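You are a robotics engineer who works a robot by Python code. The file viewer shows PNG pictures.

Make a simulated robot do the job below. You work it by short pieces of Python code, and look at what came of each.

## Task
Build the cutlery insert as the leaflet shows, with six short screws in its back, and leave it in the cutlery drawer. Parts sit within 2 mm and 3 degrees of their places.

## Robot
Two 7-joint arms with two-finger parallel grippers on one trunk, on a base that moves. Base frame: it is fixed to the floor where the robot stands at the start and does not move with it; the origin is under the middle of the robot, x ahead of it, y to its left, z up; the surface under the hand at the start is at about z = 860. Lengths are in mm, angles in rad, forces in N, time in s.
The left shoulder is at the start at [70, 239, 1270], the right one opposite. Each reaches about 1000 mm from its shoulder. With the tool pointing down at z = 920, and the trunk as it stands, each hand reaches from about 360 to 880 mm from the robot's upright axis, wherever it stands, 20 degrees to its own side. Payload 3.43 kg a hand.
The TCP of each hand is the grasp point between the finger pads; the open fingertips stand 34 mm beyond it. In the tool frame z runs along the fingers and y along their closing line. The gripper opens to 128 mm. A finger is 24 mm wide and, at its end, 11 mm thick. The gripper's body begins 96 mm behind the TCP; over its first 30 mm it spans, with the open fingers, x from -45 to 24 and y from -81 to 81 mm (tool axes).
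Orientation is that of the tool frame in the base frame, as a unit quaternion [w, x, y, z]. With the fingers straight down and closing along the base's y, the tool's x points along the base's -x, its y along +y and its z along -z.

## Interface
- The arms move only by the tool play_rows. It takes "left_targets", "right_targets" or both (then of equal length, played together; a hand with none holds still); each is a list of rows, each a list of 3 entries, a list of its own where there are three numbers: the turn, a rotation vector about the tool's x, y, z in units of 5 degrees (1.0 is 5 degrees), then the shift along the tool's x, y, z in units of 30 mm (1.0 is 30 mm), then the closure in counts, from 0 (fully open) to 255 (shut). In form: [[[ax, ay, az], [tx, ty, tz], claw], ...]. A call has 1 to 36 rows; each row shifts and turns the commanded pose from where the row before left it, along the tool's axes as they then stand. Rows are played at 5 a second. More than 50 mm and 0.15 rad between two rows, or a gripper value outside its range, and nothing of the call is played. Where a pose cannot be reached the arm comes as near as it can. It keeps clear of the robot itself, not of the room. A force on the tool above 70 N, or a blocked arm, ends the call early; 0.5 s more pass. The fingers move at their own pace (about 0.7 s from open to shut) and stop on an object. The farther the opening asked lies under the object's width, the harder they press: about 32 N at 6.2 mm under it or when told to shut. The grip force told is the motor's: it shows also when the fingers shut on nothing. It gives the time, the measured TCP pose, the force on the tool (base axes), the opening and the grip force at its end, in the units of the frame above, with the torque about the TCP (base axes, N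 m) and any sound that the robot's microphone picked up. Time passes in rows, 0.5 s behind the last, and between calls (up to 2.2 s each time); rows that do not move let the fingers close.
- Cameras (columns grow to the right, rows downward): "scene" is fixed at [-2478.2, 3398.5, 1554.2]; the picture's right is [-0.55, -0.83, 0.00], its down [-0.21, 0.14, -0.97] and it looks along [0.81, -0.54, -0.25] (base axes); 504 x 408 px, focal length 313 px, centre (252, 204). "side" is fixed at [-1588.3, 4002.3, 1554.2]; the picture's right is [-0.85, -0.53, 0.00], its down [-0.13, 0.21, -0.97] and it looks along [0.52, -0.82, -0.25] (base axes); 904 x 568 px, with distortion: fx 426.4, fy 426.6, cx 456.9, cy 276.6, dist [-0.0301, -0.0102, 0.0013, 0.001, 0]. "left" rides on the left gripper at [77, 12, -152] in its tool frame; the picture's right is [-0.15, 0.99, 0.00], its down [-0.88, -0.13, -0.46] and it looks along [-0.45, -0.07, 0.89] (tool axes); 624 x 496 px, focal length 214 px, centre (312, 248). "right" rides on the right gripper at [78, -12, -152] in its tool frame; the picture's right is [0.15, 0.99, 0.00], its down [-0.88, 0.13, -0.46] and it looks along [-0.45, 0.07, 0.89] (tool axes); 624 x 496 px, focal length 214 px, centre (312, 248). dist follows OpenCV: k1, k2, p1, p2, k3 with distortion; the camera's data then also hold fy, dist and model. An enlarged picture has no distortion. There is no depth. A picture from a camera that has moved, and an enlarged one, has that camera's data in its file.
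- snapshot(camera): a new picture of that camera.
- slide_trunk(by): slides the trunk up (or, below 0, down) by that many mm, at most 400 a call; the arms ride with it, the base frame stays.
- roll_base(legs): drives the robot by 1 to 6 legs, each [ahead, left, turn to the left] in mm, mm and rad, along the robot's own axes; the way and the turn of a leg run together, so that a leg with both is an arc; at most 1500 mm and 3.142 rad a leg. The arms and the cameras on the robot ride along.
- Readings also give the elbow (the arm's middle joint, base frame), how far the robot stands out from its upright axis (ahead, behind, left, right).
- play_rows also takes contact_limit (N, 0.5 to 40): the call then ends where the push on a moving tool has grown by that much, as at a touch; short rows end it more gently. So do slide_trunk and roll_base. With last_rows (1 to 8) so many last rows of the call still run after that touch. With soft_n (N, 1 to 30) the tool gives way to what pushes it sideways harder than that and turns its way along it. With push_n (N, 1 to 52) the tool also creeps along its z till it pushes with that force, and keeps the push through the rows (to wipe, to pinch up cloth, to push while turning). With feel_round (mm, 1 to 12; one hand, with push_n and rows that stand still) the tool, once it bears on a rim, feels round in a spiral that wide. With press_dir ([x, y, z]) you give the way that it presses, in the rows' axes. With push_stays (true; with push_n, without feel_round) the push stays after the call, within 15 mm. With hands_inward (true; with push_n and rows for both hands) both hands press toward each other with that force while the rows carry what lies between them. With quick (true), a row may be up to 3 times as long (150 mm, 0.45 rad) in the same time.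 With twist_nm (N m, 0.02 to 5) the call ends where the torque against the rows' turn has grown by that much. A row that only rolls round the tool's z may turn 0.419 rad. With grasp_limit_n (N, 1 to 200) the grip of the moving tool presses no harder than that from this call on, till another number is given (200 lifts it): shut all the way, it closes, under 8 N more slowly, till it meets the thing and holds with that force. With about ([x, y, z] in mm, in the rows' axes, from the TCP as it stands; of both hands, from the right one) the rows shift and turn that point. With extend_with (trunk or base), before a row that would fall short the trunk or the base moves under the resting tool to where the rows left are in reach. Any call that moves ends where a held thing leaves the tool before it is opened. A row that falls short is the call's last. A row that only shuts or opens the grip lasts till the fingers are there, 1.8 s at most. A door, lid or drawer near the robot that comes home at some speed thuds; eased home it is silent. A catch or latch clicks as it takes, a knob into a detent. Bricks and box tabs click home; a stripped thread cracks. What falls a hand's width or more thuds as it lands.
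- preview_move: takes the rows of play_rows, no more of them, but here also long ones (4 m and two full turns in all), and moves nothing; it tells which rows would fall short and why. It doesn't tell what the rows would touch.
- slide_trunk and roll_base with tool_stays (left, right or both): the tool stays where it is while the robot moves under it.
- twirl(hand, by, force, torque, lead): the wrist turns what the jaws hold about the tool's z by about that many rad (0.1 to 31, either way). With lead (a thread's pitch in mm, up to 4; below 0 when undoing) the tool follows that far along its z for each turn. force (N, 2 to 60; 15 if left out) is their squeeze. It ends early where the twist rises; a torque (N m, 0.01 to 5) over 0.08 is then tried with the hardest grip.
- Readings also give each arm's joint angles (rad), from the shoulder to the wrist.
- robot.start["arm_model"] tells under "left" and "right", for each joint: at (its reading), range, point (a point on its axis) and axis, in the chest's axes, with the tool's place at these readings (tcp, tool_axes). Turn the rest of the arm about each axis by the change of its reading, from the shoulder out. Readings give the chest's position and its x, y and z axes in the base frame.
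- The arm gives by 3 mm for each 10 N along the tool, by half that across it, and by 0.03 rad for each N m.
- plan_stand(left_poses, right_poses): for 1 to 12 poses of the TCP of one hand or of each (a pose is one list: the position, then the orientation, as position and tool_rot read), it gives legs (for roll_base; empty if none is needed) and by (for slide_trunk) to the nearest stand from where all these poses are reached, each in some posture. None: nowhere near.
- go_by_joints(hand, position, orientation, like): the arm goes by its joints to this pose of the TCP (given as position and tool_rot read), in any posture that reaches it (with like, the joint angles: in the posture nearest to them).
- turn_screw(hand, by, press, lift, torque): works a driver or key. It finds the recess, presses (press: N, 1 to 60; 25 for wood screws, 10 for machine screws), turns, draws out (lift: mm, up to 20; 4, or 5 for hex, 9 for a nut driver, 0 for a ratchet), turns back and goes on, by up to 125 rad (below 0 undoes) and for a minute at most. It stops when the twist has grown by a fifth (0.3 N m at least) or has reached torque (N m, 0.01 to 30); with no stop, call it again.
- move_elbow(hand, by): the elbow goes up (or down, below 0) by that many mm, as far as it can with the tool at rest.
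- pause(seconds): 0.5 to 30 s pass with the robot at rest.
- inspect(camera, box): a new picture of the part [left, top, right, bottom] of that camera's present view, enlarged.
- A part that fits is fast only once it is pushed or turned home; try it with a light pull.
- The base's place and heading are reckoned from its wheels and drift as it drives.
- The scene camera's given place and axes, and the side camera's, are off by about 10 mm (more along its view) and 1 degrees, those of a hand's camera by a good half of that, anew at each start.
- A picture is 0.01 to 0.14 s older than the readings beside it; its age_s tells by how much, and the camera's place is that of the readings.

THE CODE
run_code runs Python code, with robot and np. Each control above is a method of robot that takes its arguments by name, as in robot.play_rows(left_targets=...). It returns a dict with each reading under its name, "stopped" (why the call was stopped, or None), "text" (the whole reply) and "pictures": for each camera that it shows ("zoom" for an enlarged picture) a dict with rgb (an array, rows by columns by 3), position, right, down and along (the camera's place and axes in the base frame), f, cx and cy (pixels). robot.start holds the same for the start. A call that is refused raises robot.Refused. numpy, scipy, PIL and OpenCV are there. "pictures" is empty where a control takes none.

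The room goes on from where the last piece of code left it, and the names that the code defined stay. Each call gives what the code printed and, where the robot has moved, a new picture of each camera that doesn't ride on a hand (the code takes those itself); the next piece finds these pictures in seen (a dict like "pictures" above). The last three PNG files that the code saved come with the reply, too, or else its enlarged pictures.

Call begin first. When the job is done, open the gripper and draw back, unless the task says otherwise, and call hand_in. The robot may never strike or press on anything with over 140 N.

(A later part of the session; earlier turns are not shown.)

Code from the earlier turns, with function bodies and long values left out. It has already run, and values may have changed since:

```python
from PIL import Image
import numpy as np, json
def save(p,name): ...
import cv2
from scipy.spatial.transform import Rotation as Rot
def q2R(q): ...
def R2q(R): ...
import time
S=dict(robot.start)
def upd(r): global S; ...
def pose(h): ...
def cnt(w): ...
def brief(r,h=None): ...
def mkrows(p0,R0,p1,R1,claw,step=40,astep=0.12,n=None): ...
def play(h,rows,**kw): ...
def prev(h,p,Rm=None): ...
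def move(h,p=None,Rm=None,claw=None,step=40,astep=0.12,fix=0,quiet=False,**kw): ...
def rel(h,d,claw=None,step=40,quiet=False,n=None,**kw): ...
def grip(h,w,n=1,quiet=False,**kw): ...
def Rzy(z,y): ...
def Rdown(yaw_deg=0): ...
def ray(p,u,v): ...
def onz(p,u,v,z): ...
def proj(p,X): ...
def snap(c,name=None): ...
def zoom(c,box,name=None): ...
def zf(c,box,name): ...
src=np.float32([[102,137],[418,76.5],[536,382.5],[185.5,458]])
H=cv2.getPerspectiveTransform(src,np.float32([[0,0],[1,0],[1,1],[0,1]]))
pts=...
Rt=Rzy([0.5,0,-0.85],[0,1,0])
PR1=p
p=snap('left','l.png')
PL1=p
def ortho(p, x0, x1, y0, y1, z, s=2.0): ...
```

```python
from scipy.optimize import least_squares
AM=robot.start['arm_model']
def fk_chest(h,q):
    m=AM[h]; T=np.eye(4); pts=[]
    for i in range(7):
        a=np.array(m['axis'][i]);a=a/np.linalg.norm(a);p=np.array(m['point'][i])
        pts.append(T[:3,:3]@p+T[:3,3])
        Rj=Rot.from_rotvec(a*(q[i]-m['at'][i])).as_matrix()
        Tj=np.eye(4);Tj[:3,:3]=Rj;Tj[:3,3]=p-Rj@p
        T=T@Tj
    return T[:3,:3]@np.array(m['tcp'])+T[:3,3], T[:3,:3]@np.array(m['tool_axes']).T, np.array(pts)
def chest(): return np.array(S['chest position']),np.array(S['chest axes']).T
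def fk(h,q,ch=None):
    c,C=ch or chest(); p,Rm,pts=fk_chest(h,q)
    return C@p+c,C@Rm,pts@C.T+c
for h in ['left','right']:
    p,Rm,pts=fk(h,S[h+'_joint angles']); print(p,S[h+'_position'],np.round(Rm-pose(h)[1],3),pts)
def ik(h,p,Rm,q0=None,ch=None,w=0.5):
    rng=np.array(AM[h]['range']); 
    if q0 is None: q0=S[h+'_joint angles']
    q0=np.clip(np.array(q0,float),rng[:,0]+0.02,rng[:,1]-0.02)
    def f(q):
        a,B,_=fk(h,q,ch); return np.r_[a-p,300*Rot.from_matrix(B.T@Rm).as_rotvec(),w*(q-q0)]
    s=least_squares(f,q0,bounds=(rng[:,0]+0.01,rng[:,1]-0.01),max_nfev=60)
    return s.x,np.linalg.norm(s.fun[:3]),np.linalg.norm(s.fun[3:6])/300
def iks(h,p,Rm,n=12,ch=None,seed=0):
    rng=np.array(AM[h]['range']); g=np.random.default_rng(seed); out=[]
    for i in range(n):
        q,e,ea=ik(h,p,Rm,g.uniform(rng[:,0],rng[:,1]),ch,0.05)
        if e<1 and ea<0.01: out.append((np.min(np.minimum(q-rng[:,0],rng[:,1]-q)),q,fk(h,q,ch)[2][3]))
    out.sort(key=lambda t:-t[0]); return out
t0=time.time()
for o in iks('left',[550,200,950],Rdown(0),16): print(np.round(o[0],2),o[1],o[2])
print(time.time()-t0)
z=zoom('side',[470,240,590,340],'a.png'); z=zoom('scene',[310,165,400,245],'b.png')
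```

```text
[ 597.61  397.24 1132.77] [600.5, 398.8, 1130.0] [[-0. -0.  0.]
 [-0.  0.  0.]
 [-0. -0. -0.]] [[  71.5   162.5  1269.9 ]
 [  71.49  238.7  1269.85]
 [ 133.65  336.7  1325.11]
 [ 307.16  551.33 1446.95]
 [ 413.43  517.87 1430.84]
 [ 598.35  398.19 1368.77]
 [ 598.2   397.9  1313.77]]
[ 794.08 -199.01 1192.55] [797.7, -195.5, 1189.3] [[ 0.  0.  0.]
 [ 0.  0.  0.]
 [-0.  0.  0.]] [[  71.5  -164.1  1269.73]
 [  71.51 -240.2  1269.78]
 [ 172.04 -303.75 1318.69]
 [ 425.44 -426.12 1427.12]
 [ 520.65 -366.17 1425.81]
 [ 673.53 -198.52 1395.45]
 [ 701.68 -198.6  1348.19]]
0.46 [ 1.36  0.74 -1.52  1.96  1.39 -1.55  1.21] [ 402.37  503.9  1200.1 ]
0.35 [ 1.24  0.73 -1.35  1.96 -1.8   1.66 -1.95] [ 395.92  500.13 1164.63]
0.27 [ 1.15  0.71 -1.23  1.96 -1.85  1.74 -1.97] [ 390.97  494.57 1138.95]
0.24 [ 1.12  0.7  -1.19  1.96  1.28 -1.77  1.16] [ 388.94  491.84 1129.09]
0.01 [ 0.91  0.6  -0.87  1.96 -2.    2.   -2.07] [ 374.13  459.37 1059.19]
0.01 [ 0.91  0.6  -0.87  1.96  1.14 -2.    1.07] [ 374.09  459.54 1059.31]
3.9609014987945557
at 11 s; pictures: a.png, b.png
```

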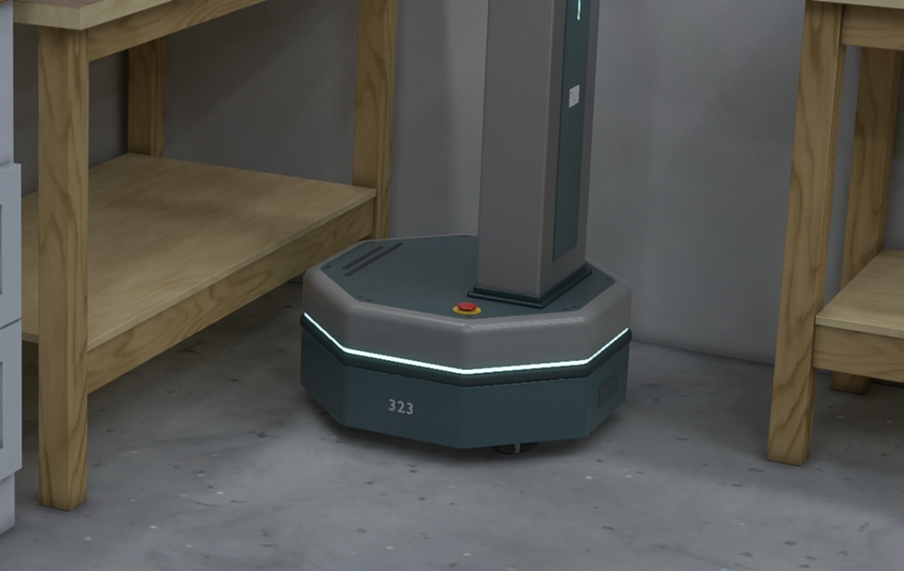

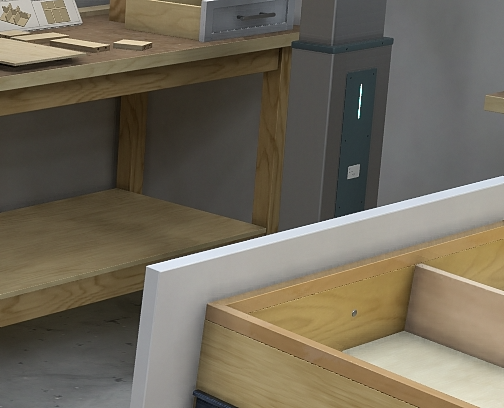

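```python
r=move('left',[480,400,1230],Rdown(0))
print(S['left_joint angles'])
for q0 in ([1.9,0.6,-1.9,1.95,1.8,-1.3,1.2],[1.9,0.6,-1.9,1.95,-1.3,1.3,-1.9]):
    q,e,ea=ik('left',np.array([500,400,1200.]),Rdown(0),q0); print(q,e,ea,fk('left',q)[2][3])
q,e,ea=ik('left',np.array([500,400,1200.]),Rdown(0),[1.9,0.6,-1.9,1.95,1.8,-1.3,1.2])
qa=np.array(S['left_joint angles'])
for s in np.linspace(0,1,9): print(fk('left',qa+(q-qa)*s)[0],fk('left',qa+(q-qa)*s)[2][3])
```

```text
t=12.8 stop=None
 left p=[479.4, 397.3, 1230.4] z=[ 0.  0. -1.] y=[0. 1. 0.] F=[-0.3, 0.0, 0.2] T=[-0.02, 0.01, 0.01] w=128.0 g=0.0
 extra {"left joints allow a turn about the tool's z of": [3.84, -2.618]}
[-0.478, 2.108, 0.719, 1.995, 2.065, -1.524, 0.723]
[ 2.16  1.14 -1.85  1.96  1.89 -1.72  0.8 ] 0.0006465284320783905 1.320481600198683e-06 [ 247.74  617.11 1376.1 ]
[ 2.16  1.14 -1.85  1.96 -1.25  1.72 -2.34] 0.0006640013328646223 1.4080747163719693e-06 [ 247.79  617.05 1376.24]
[ 475.18  396.35 1233.65] [ 202.54  597.12 1469.38]
[ 441.91  471.29 1237.8 ] [ 128.52  626.7  1448.19]
[ 413.53  513.94 1217.1 ] [  80.43  649.12 1401.01]
[ 403.85  522.89 1183.5 ] [  66.14  663.31 1343.86]
[ 414.86  503.89 1153.35] [  85.02  668.85 1294.46]
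[ 438.82  468.26 1138.42] [ 128.2   665.99 1267.97]
[ 465.27  430.28 1142.31] [ 180.85  655.54 1273.4 ]
[ 486.9   403.98 1163.34] [ 225.86  638.77 1311.75]
[ 500.  400. 1200.] [ 247.74  617.11 1376.1 ]
at 13 s; pictures: scene, side
```

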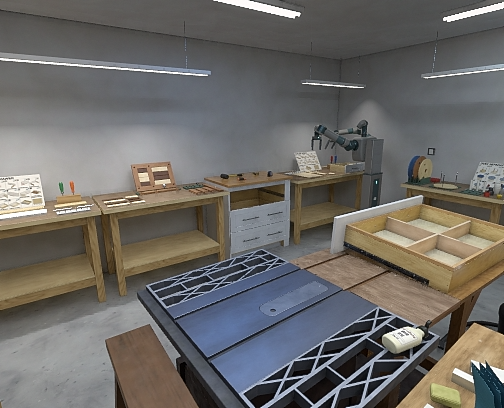

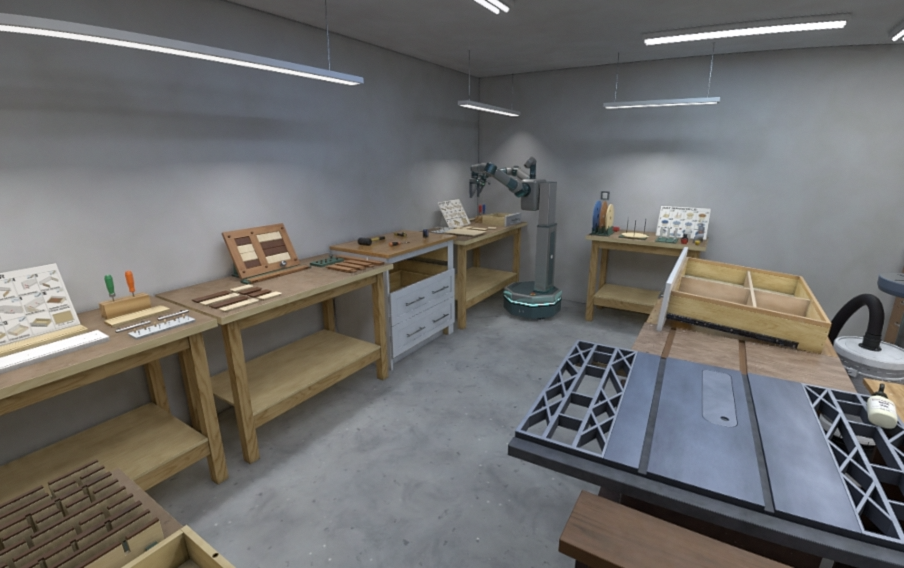

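```python
def gbj(h,p,Rm,like=None):
    kw=dict(hand=h,position=[float(x) for x in p],orientation=R2q(Rm))
    if like is not None: kw['like']=[float(x) for x in like]
    r=upd(robot.go_by_joints(**kw)); brief(r,h); print(S[h+'_joint angles'],S[h+'_elbow']); return r
r=gbj('left',[500,400,1200],Rdown(0),q)
print(r['text'])
```

```text
t=20.9 stop=None
 left p=[500.7, 399.9, 1199.4] z=[-0. -0. -1.] y=[-0.  1. -0.] F=[0.2, 0.2, -0.1] T=[0.02, -0.01, 0.0] w=128.0 g=0.0
[2.112, 1.155, -1.777, 1.963, 1.883, -1.754, 0.817] [248.7, 617.8, 1368.9]
t: 20.9
left_position: [500.7, 399.9, 1199.4]
left_tool_rot: [-0.002, -0.002, 1.0, -0.001]
left_force: [0.2, 0.2, -0.1]
left_wrist_torque: [0.02, -0.01, 0.0]
left_width: 128.0
left_gripper_force: 0.0
left_joint angles: [2.112, 1.155, -1.777, 1.963, 1.883, -1.754, 0.817]
left_elbow: [248.7, 617.8, 1368.9]
right_position: [798.3, -195.7, 1190.5]
right_tool_rot: [0.263, -0.002, 0.965, -0.002]
right_force: [0.0, 0.5, -0.1]
right_wrist_torque: [-0.01, 0.0, -0.03]
right_width: 127.9
right_gripper_force: 0.1
right_joint angles: [2.025, 0.517, -1.995, 1.459, -1.595, 1.103, -2.182]
right_elbow: [421.0, -426.7, 1427.1]
trunk travel left (down, up): [-750.0, 190.0]
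robot x, y, heading: [-1.3, 0.9, 0.004]
stands out: [825.0, 299.0, 697.0, 510.0]
chest position: [4.6, 0.8, 1268.1]
chest axes: [[1.0, 0.0, -0.004], [0.0, 1.0, -0.0009], [0.004, 0.0009, 1.0]]
at 21 s; pictures: scene, side
```

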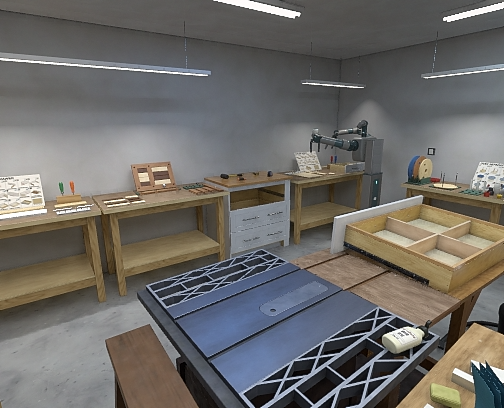

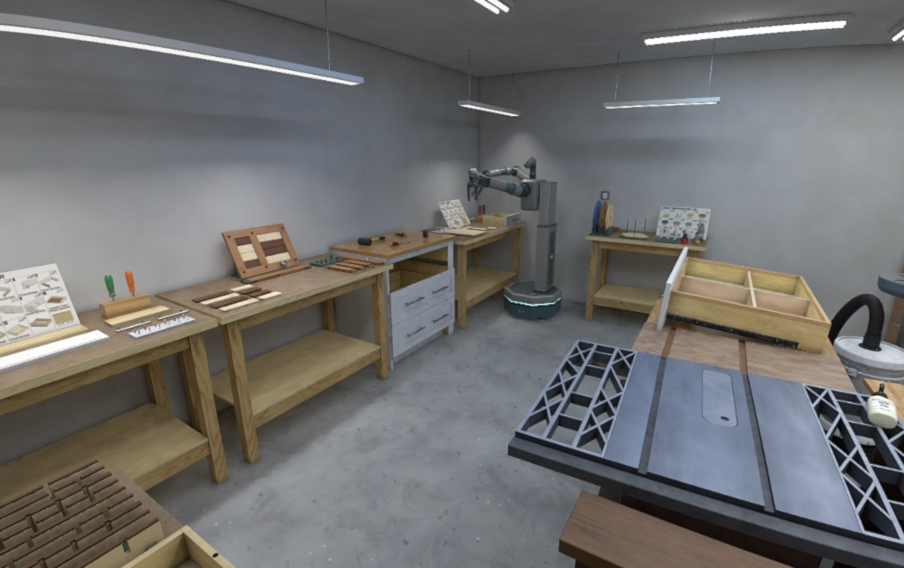

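```python
MOUNT={'left':np.array([77,12,-152.]),'right':np.array([78,-12,-152.])}
CAL={'left':np.zeros(6),'right':np.zeros(6)}
def corr(p,h,c=None):
    if c is None: c=CAL[h]
    p=p.get('raw',p)
    A=np.column_stack([p['right'],p['down'],p['along']]); U,_,V=np.linalg.svd(A); A=U@V
    B=A@Rot.from_rotvec(c[3:]).as_matrix()
    return dict(rgb=p['rgb'],position=np.array(p['position'])+A@c[:3],right=B[:,0],down=B[:,1],along=B[:,2],f=p['f'],cx=p['cx'],cy=p['cy'],raw=p,h=h)
def csnap(h,name=None): return corr(snap(h,name),h)
def look(h,X,margin=6,name=None,base=None,minw=104):
    b=base or csnap(h)
    uv=np.atleast_2d(proj(b,X)); c=(uv.min(0)+uv.max(0))/2; e=uv.max(0)-uv.min(0)+2*margin
    w=max(e[0],e[1]*624/496,minw); w=min(w,624); hh=w*496/624
    l=np.clip(c[0]-w/2,0,624-w); t=np.clip(c[1]-hh/2,0,496-hh)
    return corr(zoom(h,[l,t,l+w,t+hh],name),h)
def viewpose(h,X,d,yaw,tx=0,ty=0):
    Rm=Rzy([np.tan(np.radians(tx)),np.tan(np.radians(ty)),-1],[-np.sin(np.radians(yaw)),np.cos(np.radians(yaw)),0])
    return np.array(X)-d*Rm[:,2]-Rm@MOUNT[h],Rm
D0={'S1':[(97,61),(129,35),(171,98),(140,120)],'L1':[(186,77),(227,66),(259,174),(225,179)],'L2':[(211,195),(292,190),(296,224),(221,229)],'S2':[(250,238),(289,232),(295,260),(258,264)]}
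DC={k:np.array([onz(PL1,u,v,875) for u,v in c]) for k,c in D0.items()}
for k in DC: print(k,DC[k])
VL=[]
def takeview(h,store):
    upd(robot.pause(seconds=0.5))
    b=csnap(h); v={'base':b,'pose':pose(h),'z':{}}
    for k in DC:
        uv=proj(b,DC[k])
        if uv.min()>5 and uv[:,0].max()<619 and uv[:,1].max()<300: v['z'][k]=look(h,DC[k],10,base=b)
    store.append(v); return v
X=np.array([580,260,875.])
for a in [(400,0,0,0),(330,0,20,0),(330,-45,10,-10),(330,-90,0,-15),(350,45,5,15),(350,85,-5,10),(280,0,10,-20)]:
    p,Rm=viewpose('left',X,*a); t=prev('left',p,Rm); print(a,p,t)
```

```text
S1 [[374.37 105.94 875.  ]
 [354.34 168.54 875.  ]
 [433.58 195.52 875.  ]
 [454.61 131.61 875.  ]]
L1 [[411.75 229.91 875.  ]
 [408.15 296.26 875.  ]
 [565.36 304.62 875.  ]
 [564.97 240.27 875.  ]]
L2 [[589.46 204.26 875.  ]
 [602.18 358.89 875.  ]
 [670.03 354.36 875.  ]
 [659.02 200.04 875.  ]]
S2 [[687.02 253.55 875.  ]
 [685.21 336.98 875.  ]
 [752.43 337.35 875.  ]
 [751.01 253.95 875.  ]]
(400, 0, 0, 0) [ 657.  248. 1123.] every row is in reach
(330, 0, 20, 0) [ 591.48  248.   1068.6 ] every row is in reach
(330, -45, 10, -10) [ 593.89  229.14 1066.34] every row is in reach
(330, -90, 0, -15) [ 568.    231.69 1066.86] every row is in reach
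(350, 45, 5, 15) [ 624.81  253.57 1082.91] every row is in reach
(350, 85, -5, 10) [ 615.53  300.55 1080.84] every row is in reach
(280, 0, 10, -20) [ 634.2   291.89 1011.02] every row is in reach
at 21 s; pictures: scene, side
```

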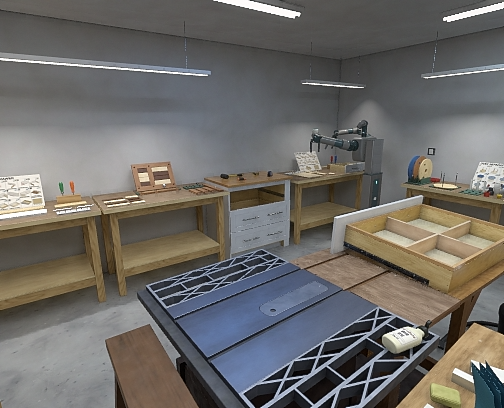

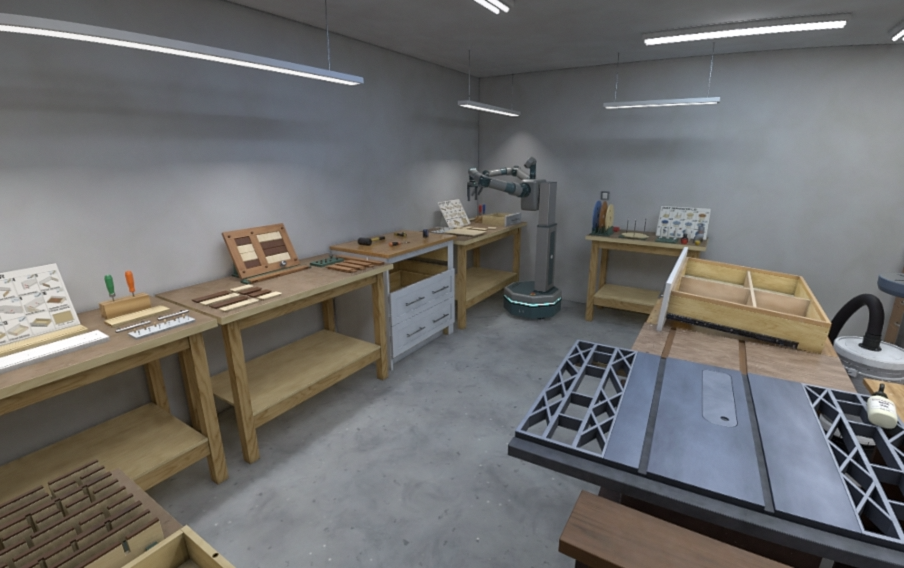

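```python
def montage(ims,name,cols=3,scale=0.5):
    ims=[cv2.resize(np.ascontiguousarray(i),None,fx=scale,fy=scale,interpolation=cv2.INTER_AREA) for i in ims]
    h=max(i.shape[0] for i in ims);w=max(i.shape[1] for i in ims)
    rows=(len(ims)+cols-1)//cols; M=np.zeros((rows*h,cols*w,3),np.uint8)
    for k,i in enumerate(ims): M[(k//cols)*h:(k//cols)*h+i.shape[0],(k%cols)*w:(k%cols)*w+i.shape[1]]=i
    Image.fromarray(M).save(name)
t0=time.time()
for a in [(400,0,0,0),(330,0,20,0),(330,-45,10,-10),(330,-90,0,-15),(280,0,10,-20),(350,45,5,15),(350,85,-5,10)]:
    p,Rm=viewpose('left',X,*a); r=move('left',p,Rm,quiet=True); print(r['stopped'],r['left_position'],r['left_joint angles'])
    takeview('left',VL)
print(time.time()-t0)
montage([v['base']['rgb'] for v in VL],'a.png',3)
montage([z['rgb'] for z in VL[1]['z'].values()],'b.png',2)
```

```text
None [659.8, 246.7, 1122.9] [1.88, 0.672, -1.808, 1.571, 1.805, -1.527, 0.867]
None [591.8, 245.2, 1069.7] [1.848, 0.873, -1.859, 2.131, 1.34, -1.304, 1.295]
None [588.6, 231.0, 1066.6] [1.833, 0.883, -1.845, 2.0, 1.607, -1.204, 0.325]
None [568.4, 231.0, 1067.7] [1.777, 0.909, -1.77, 1.93, 1.817, -1.272, -0.593]
None [631.4, 293.7, 1009.3] [1.733, 0.988, -1.894, 1.784, 1.765, -1.011, 0.689]
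None [626.0, 250.7, 1084.4] [1.967, 0.609, -2.026, 1.792, 1.639, -1.487, 1.909]
None [615.4, 303.0, 1081.3] [1.957, 0.705, -2.039, 1.688, 1.796, -1.52, 2.382]
24.17650032043457
at 39 s; pictures: scene, side, a.png, b.png
```

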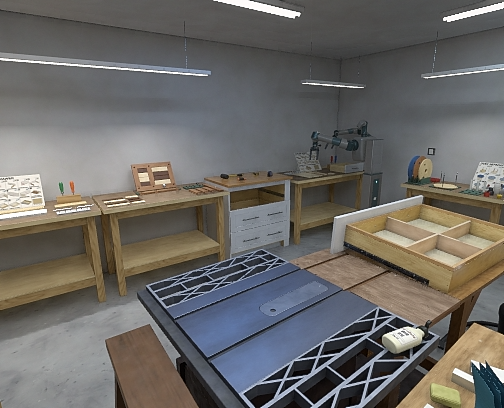

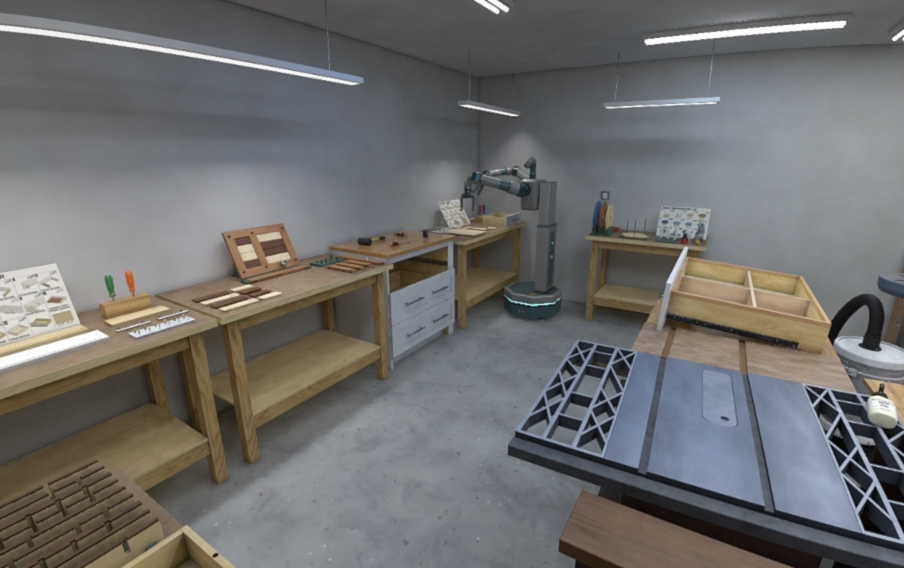

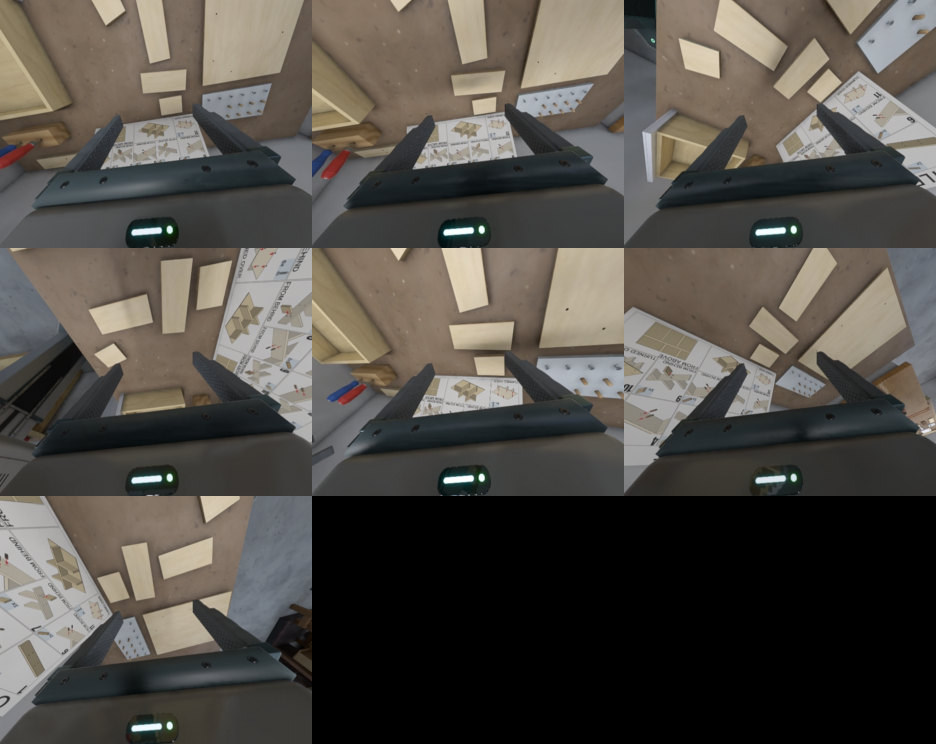

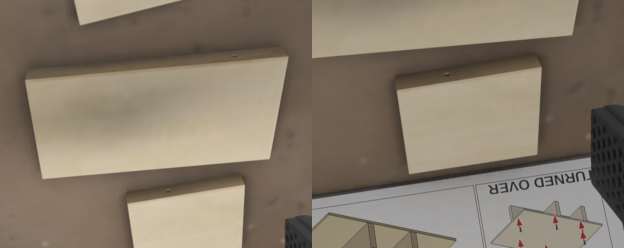

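```python
move('left',[520,600,1150],Rdown(0),quiet=True)
move('right',[600,-80,1200],Rdown(0),quiet=True)
VR=[]
X=np.array([520,200,875.])
for a in [(400,0,0,10),(330,0,15,15),(330,-40,10,10),(330,45,5,20),(350,90,-5,15),(300,120,0,25),(290,20,25,25)]:
    p,Rm=viewpose('right',X,*a); t=prev('right',p,Rm)
    if 'every' not in t: print(a,p,t); continue
    r=move('right',p,Rm,quiet=True); print(r['stopped'],r['right_position'],r['right_joint angles'])
    takeview('right',VR)
montage([v['base']['rgb'] for v in VR],'a.png',3)
```

```text
None [598.1, 168.3, 1126.2] [1.909, -0.044, -1.82, 1.337, -1.133, 1.239, -1.85]
None [551.6, 170.2, 1062.2] [1.976, -0.026, -1.993, 1.758, -1.557, 0.874, -1.37]
None [555.7, 126.3, 1053.3] [1.986, 0.023, -2.028, 1.745, -1.407, 0.923, -0.801]
None [549.8, 199.8, 1070.0] [1.843, 0.002, -1.841, 1.621, -1.396, 0.946, -2.368]
(350, 90, -5, 15) [ 524.72  224.02 1086.74] right hand would fall short: row 5, 6 (row 5: joint 7 at its end (1 is at the shoulder); short by 3.0 mm and 0.052 rad; another posture of the arm reaches the last pose; with extend_with the robot looks for a place from which the rows are in reach)
(300, 120, 0, 25) [ 473.21  195.05 1035.99] right hand would fall short: row 7, 8, 9 (row 7: joint 7 at its end (1 is at the shoulder); short by 10.0 mm and 0.14 rad; another posture of the arm reaches the last pose; with extend_with the robot looks for a place from which the rows are in reach)
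None [524.3, 181.5, 1032.1] [1.859, 0.009, -1.974, 1.969, -2.112, 0.915, -1.319]
at 57 s; pictures: scene, side, a.png
```

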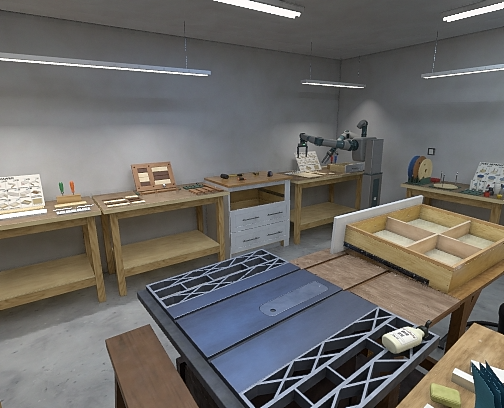

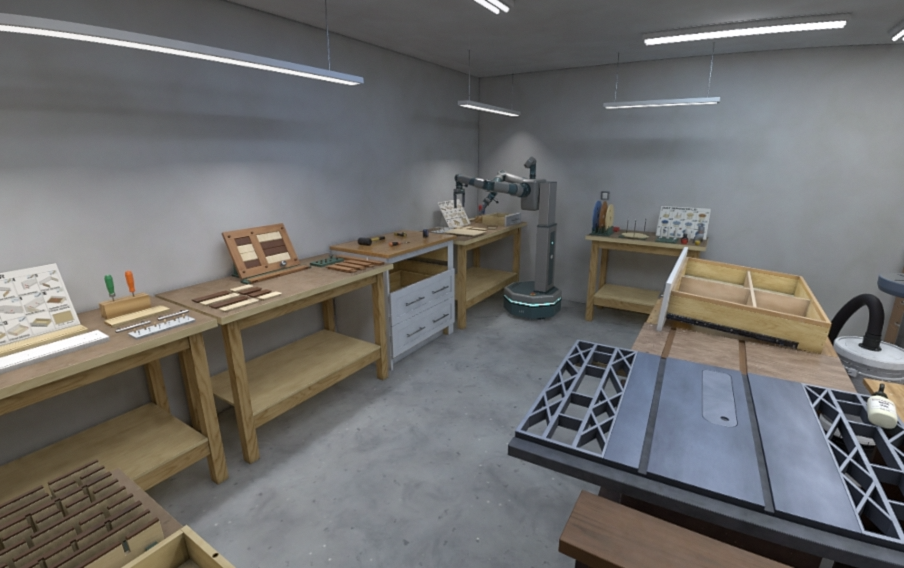

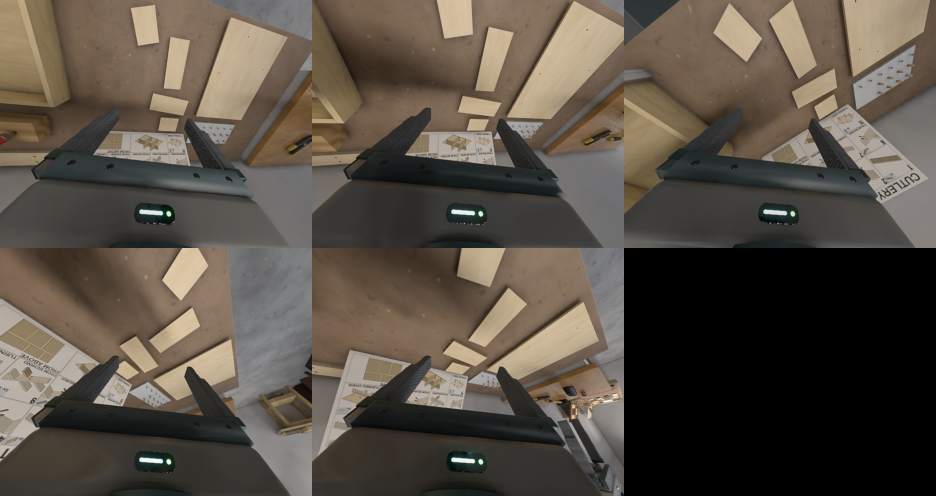

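```python
for a in [(330,-85,5,10),(330,-130,15,10),(330,-170,10,15),(380,-60,-5,0)]:
    p,Rm=viewpose('right',X,*a); t=prev('right',p,Rm)
    if 'every' not in t: print(a,p,t); continue
    r=move('right',p,Rm,quiet=True); print(r['stopped'],r['right_position'],r['right_joint angles'])
    takeview('right',VR)
from scipy.ndimage import map_coordinates, gaussian_filter, gaussian_filter1d
def gray(p): return p['rgb'].astype(float).mean(2)
def edgefit(g,a,b,inside,rad,n=40,trim=0.12,sign=1):
    a=np.array(a);b=np.array(b); t=(b-a)/np.linalg.norm(b-a); nrm=np.array([-t[1],t[0]])
    if (inside-a)@nrm>0: nrm=-nrm   # outward
    s=np.arange(-rad,rad+.01,0.25); P=[]
    for f in np.linspace(trim,1-trim,n):
        c=a+(b-a)*f; pts=c+s[:,None]*nrm
        if pts.min()<1 or pts[:,0].max()>g.shape[1]-1 or pts[:,1].max()>g.shape[0]-1: 
            ok=(pts[:,0]>1)&(pts[:,1]>1)&(pts[:,0]<g.shape[1]-1)&(pts[:,1]<g.shape[0]-1)
            if not ok[len(s)//2]: continue
        pr=np.mean([map_coordinates(g,[(pts+t*o)[:,1]-.5,(pts+t*o)[:,0]-.5],order=1,mode='nearest') for o in(-2,-1,0,1,2)],0)
        d=-sign*gaussian_filter1d(pr,4,order=1)
        m=d.max()
        pk=[i for i in range(1,len(d)-1) if d[i]>=d[i-1] and d[i]>d[i+1] and d[i]>0.45*m]
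        if not pk: continue
        i=pk[0]; off=0.5*(d[i-1]-d[i+1])/(d[i-1]-2*d[i]+d[i+1])
        P.append(c+nrm*(s[i]+off*.25))
    P=np.array(P)
    if len(P)<6: return None
    best=None;gq=np.random.default_rng(0)
    for it in range(80):
        i,j=gq.choice(len(P),2,replace=False); tt=P[j]-P[i]; tt/=np.linalg.norm(tt)
        inl=np.abs((P-P[i])@np.array([-tt[1],tt[0]]))<0.7
        if best is None or inl.sum()>best.sum(): best=inl
    Q=P[best]; c=Q.mean(0); tt=np.linalg.svd(Q-c)[2][0]
    return c,tt,best.sum()/n
def isect(l1,l2):
    s=np.linalg.solve(np.column_stack([l1[1],-l2[1]]),l2[0]-l1[0]); return l1[0]+l1[1]*s[0]
def quad(p,C,radmm=8,minq=0.6):
    g=gray(p); uv=proj(p,C); sc=p['f']/((np.mean(C,0)-p['position'])@p['along'])
    ls=[edgefit(g,uv[i],uv[(i+1)%4],uv.mean(0),max(4,radmm*sc)) for i in range(4)]
    out=[]
    for i in range(4):
        a,b=ls[i-1],ls[i]
        out.append(isect(a,b) if a and b and a[2]>minq and b[2]>minq else None)
    return out
def collect(rad):
    obs=[]
    for h,VV in(('left',VL),('right',VR)):
        for iv,v in enumerate(VV):
            for k,z in v['z'].items():
                for i,c in enumerate(quad(corr(z,h),DC[k],rad)):
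                    if c is not None: obs.append((h,iv,k,i,z,c))
    return obs
def bundle(obs):
    keys=list(DC)
    def f(x):
        cal={'left':x[:6]*[1,1,1,.003,.003,.003],'right':x[6:12]*[1,1,1,.003,.003,.003]}; P=x[12:].reshape(-1,4,3); res=[]; cache={}
        for h,iv,k,i,z,c in obs:
            if id(z) not in cache: cache[id(z)]=corr(z,h,cal[h])
            p=cache[id(z)]; Xp=P[keys.index(k),i]
            res.append((proj(p,Xp)-c)*((Xp-p['position'])@p['along'])/p['f'])
        return np.r_[np.concatenate(res),x[:12]*0.03]
    x0=np.r_[CAL['left']/[1,1,1,.003,.003,.003],CAL['right']/[1,1,1,.003,.003,.003],np.concatenate([DC[k].ravel() for k in keys])]
    s=least_squares(f,x0,loss='soft_l1',f_scale=0.5,max_nfev=30)
    CAL['left']=s.x[:6]*[1,1,1,.003,.003,.003];CAL['right']=s.x[6:12]*[1,1,1,.003,.003,.003]
    for j,k in enumerate(keys): DC[k]=s.x[12:].reshape(-1,4,3)[j]
    return s.fun[:-12].reshape(-1,2)
for rad in (12,4,2.5):
    obs=collect(rad); res=bundle(obs); print(len(obs),np.median(np.abs(res)),np.sqrt((res**2).mean()),CAL['left'][:3],np.degrees(CAL['left'][3:]),CAL['right'][:3],np.degrees(CAL['right'][3:]))
for k in DC: print(k,DC[k].tolist().__repr__()[:0],DC[k],[round(float(np.linalg.norm(DC[k][i]-DC[k][i-1])),1) for i in range(4)])
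for h,VV in(('left',VL),('right',VR)):
    for iv in range(len(VV)):
        m=[j for j,o in enumerate(obs) if o[0]==h and o[1]==iv]; print(h,iv,len(m),res[m].mean(0),res[m].std(0))
```

```text
None [523.1, 91.5, 1038.1] [1.731, 0.182, -1.761, 1.859, -1.573, 1.206, 0.037]
None [435.8, 104.5, 1022.0] [1.731, 0.08, -1.775, 2.159, -1.866, 1.307, 1.279]
None [419.6, 128.0, 1024.5] [1.62, 0.096, -1.665, 2.142, -1.862, 1.319, 1.897]
None [589.0, 139.4, 1095.5] [1.695, -0.054, -1.574, 1.274, -1.368, 1.616, -0.757]
148 0.3042232722090298 0.4900214325564518 [-1.01 -0.67  3.7 ] [-0.44 -0.17  1.16] [ 3.04 -3.49 -8.47] [0.35 0.37 0.28]
174 0.3692417903996936 0.5264170700022 [-1.01 -0.24  2.98] [-0.44 -0.21  1.24] [ 3.49 -3.32 -9.53] [0.33 0.31 0.21]
174 0.36896531572963226 0.5263856426069567 [-1.02 -0.24  2.98] [-0.44 -0.21  1.24] [ 3.49 -3.32 -9.53] [0.33 0.32 0.21]
S1  [[375.56 114.96 875.5 ]
 [355.7  178.46 875.47]
 [434.94 203.39 875.36]
 [454.88 139.94 875.47]] [83.2, 66.5, 83.1, 66.5]
L1  [[414.53 236.89 874.61]
 [411.51 303.41 874.92]
 [565.37 310.46 874.76]
 [568.49 244.03 874.44]] [154.1, 66.6, 154.0, 66.5]
L2  [[591.   206.38 874.78]
 [605.91 359.82 874.7 ]
 [672.24 353.46 874.65]
 [657.2  199.96 874.87]] [66.5, 154.2, 66.6, 154.2]
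S2  [[688.5  253.98 874.62]
 [689.13 337.34 874.84]
 [755.68 336.77 874.77]
 [755.02 253.38 874.72]] [66.5, 83.4, 66.6, 83.4]
left 0 8 [ 1.13 -0.38] [0.3  0.23]
left 1 8 [0.46 0.23] [0.18 0.17]
left 2 12 [0.04 0.06] [0.15 0.08]
left 3 16 [-0.36  0.29] [0.13 0.23]
left 4 8 [-0.01 -0.45] [0.25 0.39]
left 5 8 [-0.01  0.65] [0.11 0.13]
left 6 12 [-0.17 -0.68] [0.08 0.26]
right 0 12 [0.31 0.63] [0.18 0.12]
right 1 12 [-0.33 -0.32] [0.17 0.27]
right 2 8 [-0.77  0.32] [0.14 0.16]
right 3 10 [-0.4  -0.32] [0.05 0.16]
right 4 12 [0.41 0.73] [0.27 0.21]
right 5 16 [-0.33  0.05] [0.31 0.19]
right 6 8 [-0.16  0.52] [0.07 0.22]
right 7 8 [ 0.97 -0.74] [0.25 0.22]
right 8 16 [ 0.39 -0.79] [0.22 0.28]
at 71 s; pictures: scene, side, 155_zoom.png, 156_zoom.png, 157_zoom.png
```

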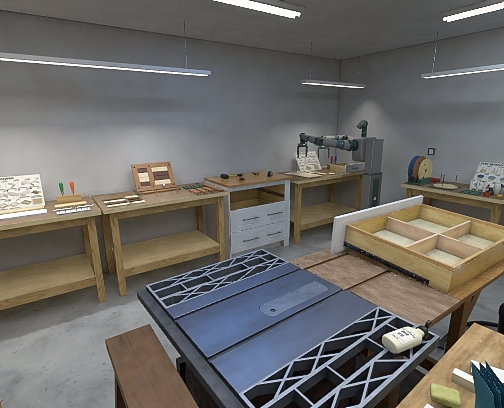

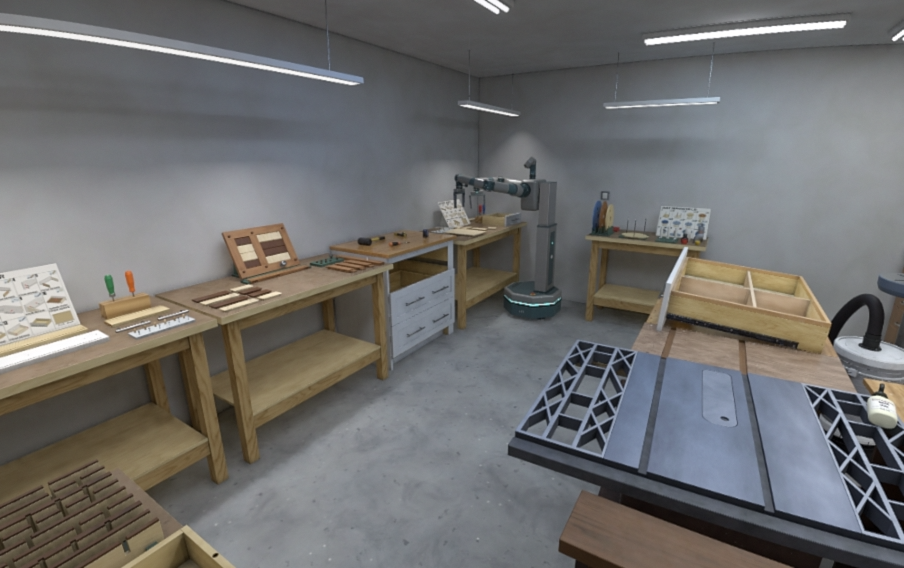

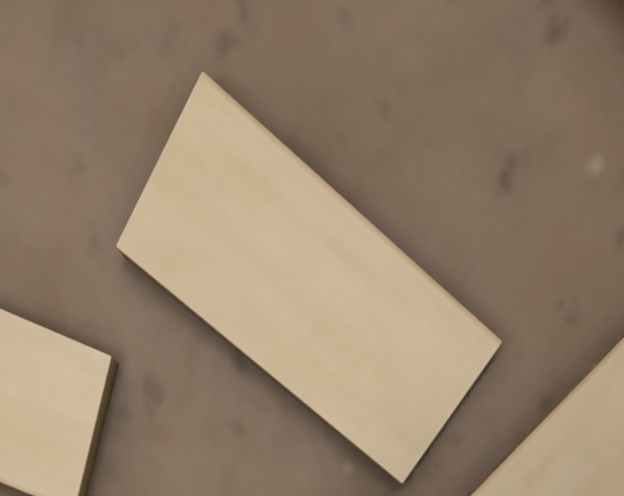

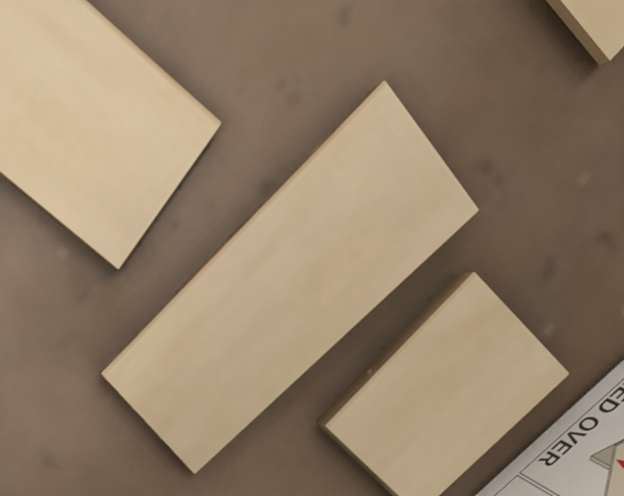

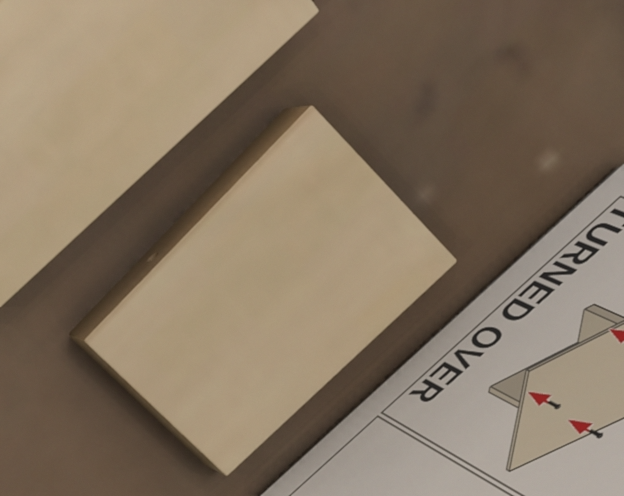

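```python
def tri(obs):
    A=np.zeros((3,3));b=np.zeros(3)
    for p,(u,v) in obs:
        o,d=ray(p,u,v);M=np.eye(3)-np.outer(d,d);A+=M;b+=M@o
    X=np.linalg.solve(A,b); return X,[round(float(np.linalg.norm(np.cross(X-ray(p,*uv)[0],ray(p,*uv)[1]))),2) for p,uv in obs]
move('right',[600,-100,1200],Rdown(0),quiet=True)
move('right',[560,-300,1200],Rdown(0),quiet=True); upd(robot.pause(seconds=.5))
PD=csnap('right','a.png')
Rt=Rzy([0.35,0,-0.93],[0,1,0])
print(prev('right',[850,-330,1170],Rt))
move('right',[850,-330,1170],Rt); upd(robot.pause(seconds=.5))
PR2=csnap('right','b.png')
```

```text
every row is in reach
t=77.9 stop=None
 right p=[852.0, -331.4, 1167.1] z=[ 0.35  0.   -0.94] y=[-0.  1. -0.] F=[-0.2, 0.4, 0.6] T=[0.01, -0.01, -0.01] w=127.9 g=0.0
 extra {"right joints allow a turn about the tool's z of": [5.76, -0.175], 'the right forearm leant on something, up to 12 N': '', 'stops so far': 1}
at 78 s; pictures: scene, side, a.png, b.png
```

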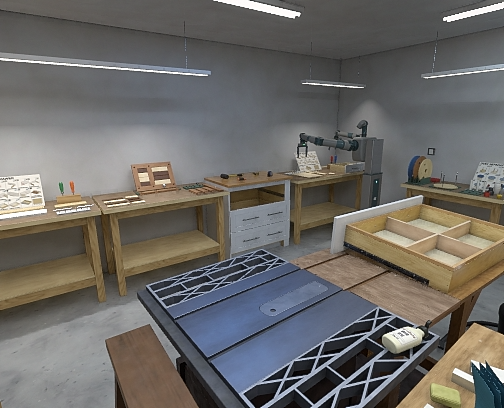

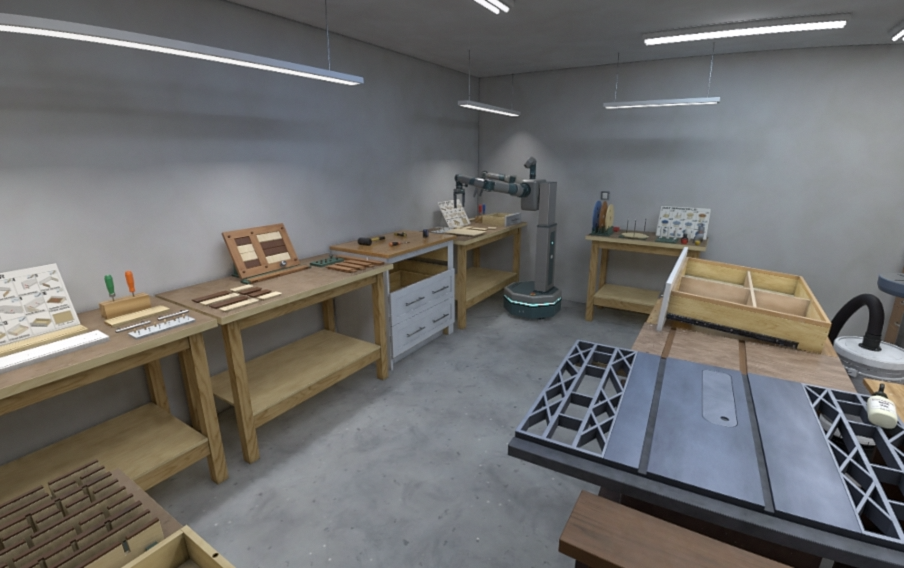

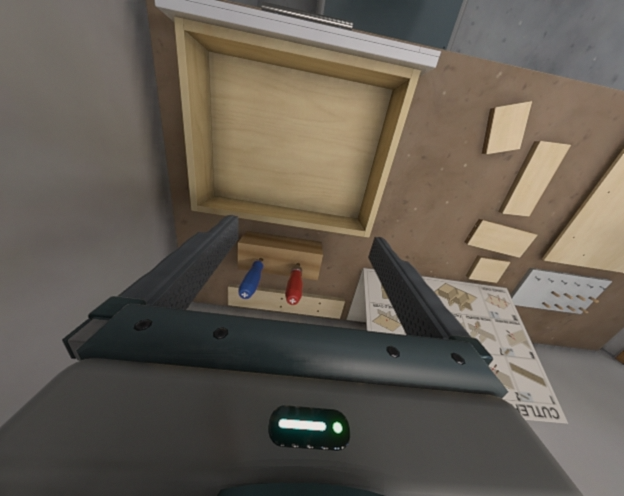

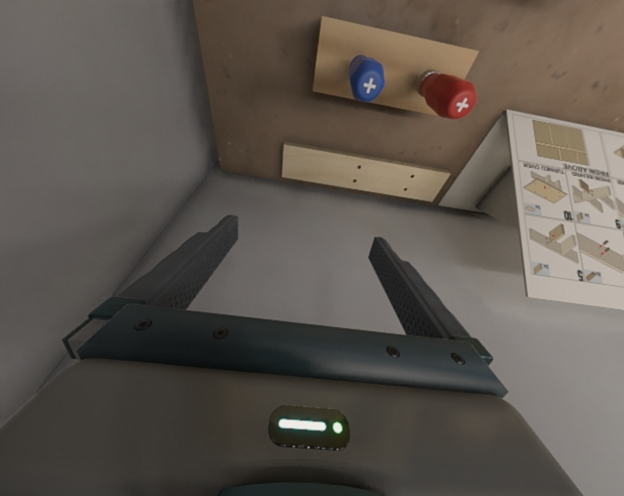

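```python
print(r['text'][-400:]); print(S['right_elbow'],S['stands out'],S['right_joint angles'])
P1=corr(PR1,'right')
print('blue',tri([(P1,(219.5,96.5)),(PR2,(369.5,86)),(PD,(246,293))]))
print('red',tri([(P1,(308,113.5)),(PR2,(462,104.5)),(PD,(293,299))]))
print('corner',tri([(P1,(165,148)),(PR2,(220,168))]))
for n,uv in dict(b1=(322,16),b2=(478,51),b3=(314,92)).items(): print(n,[onz(PR2,*uv,z) for z in (920,930,940)])
print('block',tri([(P1,(204,3)),(PR2,(322,16))]),tri([(P1,(366,38)),(PR2,(478,51))]))
RC=np.array([onz(PR2,u,v,875) for u,v in[(283,144),(451,172),(433,202),(281,178)]])
zr=look('right',RC,20,'a.png')
q_=quad(zr,RC,4); RC=np.array([onz(zr,*c,875) for c in q_]); print(RC,[np.linalg.norm(RC[i]-RC[i-1]) for i in range(4)])
z=zoom('right',[170,110,300,220],'b.png')
for n,uv in dict(l1=(507,110),l2=(439,205),l3=(528,297)).items(): print(n,onz(PR2,*uv,860))
print('leaf top',tri([(P1,(407,258)),(PR2,(528,297))]))
```

```text
ngles: [1.695, -0.054, -1.574, 1.274, -1.368, 1.616, -0.757]
right_elbow: [491.5, -181.5, 1319.9]
right joints allow a turn about the tool's z of: [4.189, -2.094]
trunk travel left (down, up): [-750.0, 190.0]
robot x, y, heading: [-1.3, 0.9, 0.004]
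stands out: [675.0, 299.0, 718.0, 299.0]
chest position: [5.1, 2.8, 1268.2]
chest axes: [[1.0, 0.0, -0.004], [0.0, 1.0, -0.0027], [0.004, 0.0027, 1.0]]
[448.4, -435.3, 1327.0] [876.0, 299.0, 716.0, 503.0] [1.723, 0.545, -1.511, 0.944, -1.686, 1.428, -2.742]
blue (array([ 749.36, -299.09, 1057.59]), [0.47, 1.96, 1.88])
red (array([ 749.91, -214.32, 1058.56]), [1.34, 1.85, 2.71])
corner (array([ 957.62, -519.74,  871.27]), [1.5, 1.5])
b1 [array([ 715.41, -347.11,  920.  ]), array([ 715.45, -346.96,  930.  ]), array([ 715.49, -346.82,  940.  ])]
b2 [array([ 717.22, -151.09,  920.  ]), array([ 717.21, -156.28,  930.  ]), array([ 717.2 , -161.47,  940.  ])]
b3 [array([ 788.79, -345.58,  920.  ]), array([ 786.83, -345.48,  930.  ]), array([ 784.88, -345.38,  940.  ])]
block (array([ 714.87, -347.3 ,  927.72]), [0.65, 0.65]) (array([ 716.06, -157.2 ,  930.26]), [1.34, 1.34])
[[ 885.96 -390.17  875.  ]
 [ 889.6   -55.6   875.  ]
 [ 957.11  -55.88  875.  ]
 [ 953.06 -390.83  875.  ]] [np.float64(67.10261356404497), np.float64(334.5903599258811), np.float64(67.5071143892497), np.float64(334.9682185227)]
l1 [776.72 -22.98 860.  ]
l2 [971.6  -25.31 860.  ]
l3 [1281.06  497.29  860.  ]
leaf top (array([ 917.61,  -33.64, 1117.51]), [14.47, 14.47])
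at 78 s; pictures: a.png, b.png
```

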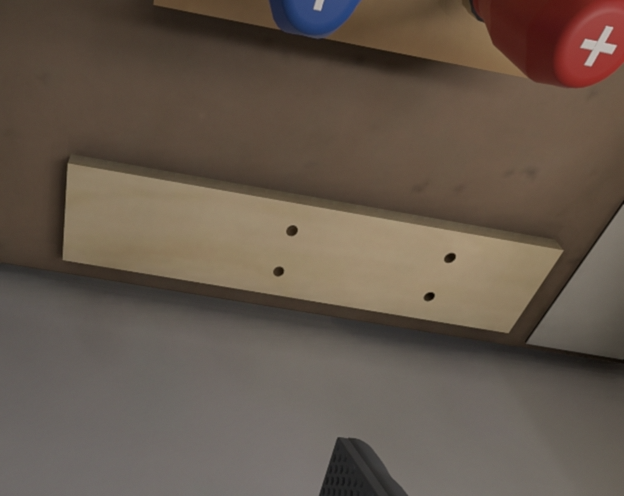

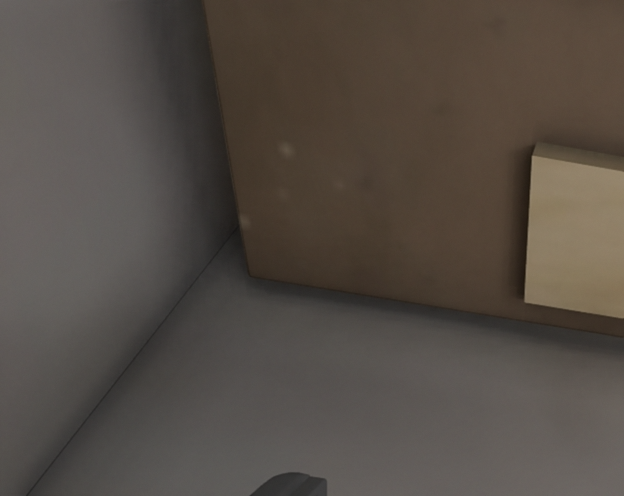

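```python
zc=corr(z,'right')
def vplane(p,a,b):
    o,d1=ray(p,*a);_,d2=ray(p,*b); n=np.cross(d1,d2); n/=np.linalg.norm(n); return o,n,d1,d2
A=[vplane(zc,(238,226),(28,494)),vplane(P1,(160,147),(0,335))]
for a in A: print(a)
def l2(o,d): return o[:2],d[:2]/np.linalg.norm(d[:2])
print(isect(l2(A[0][0],A[0][3]),l2(A[1][0],A[1][3])))
print('bench corner',onz(zc,250,276,860))
r=move('right',[780,-180,1200],Rt); print(r['stands out'],r['right_elbow']); upd(robot.pause(seconds=.5))
PR3=csnap('right','a.png')
```

```text
(array([ 717.02, -341.84, 1287.54]), array([-0.63, -0.77, -0.01]), array([ 0.44, -0.35, -0.83]), array([ 0.61, -0.49, -0.62]))
(array([ 643.19, -206.43, 1283.97]), array([-0.73, -0.69, -0.02]), array([ 0.52, -0.53, -0.67]), array([ 0.69, -0.73, -0.05]))
[ 947.02 -528.12]
bench corner [ 969.71 -523.67  860.  ]
t=80.9 stop=None
 right p=[775.8, -178.1, 1201.3] z=[ 0.36  0.   -0.93] y=[0. 1. 0.] F=[0.4, 0.7, 0.5] T=[-0.01, -0.01, 0.02] w=127.9 g=0.1
 extra {"right joints allow a turn about the tool's z of": [5.411, -0.698], 'stops so far': 1}
[800.0, 299.0, 717.0, 490.0] [454.1, -418.4, 1355.9]
at 81 s; pictures: scene, side, a.png
```

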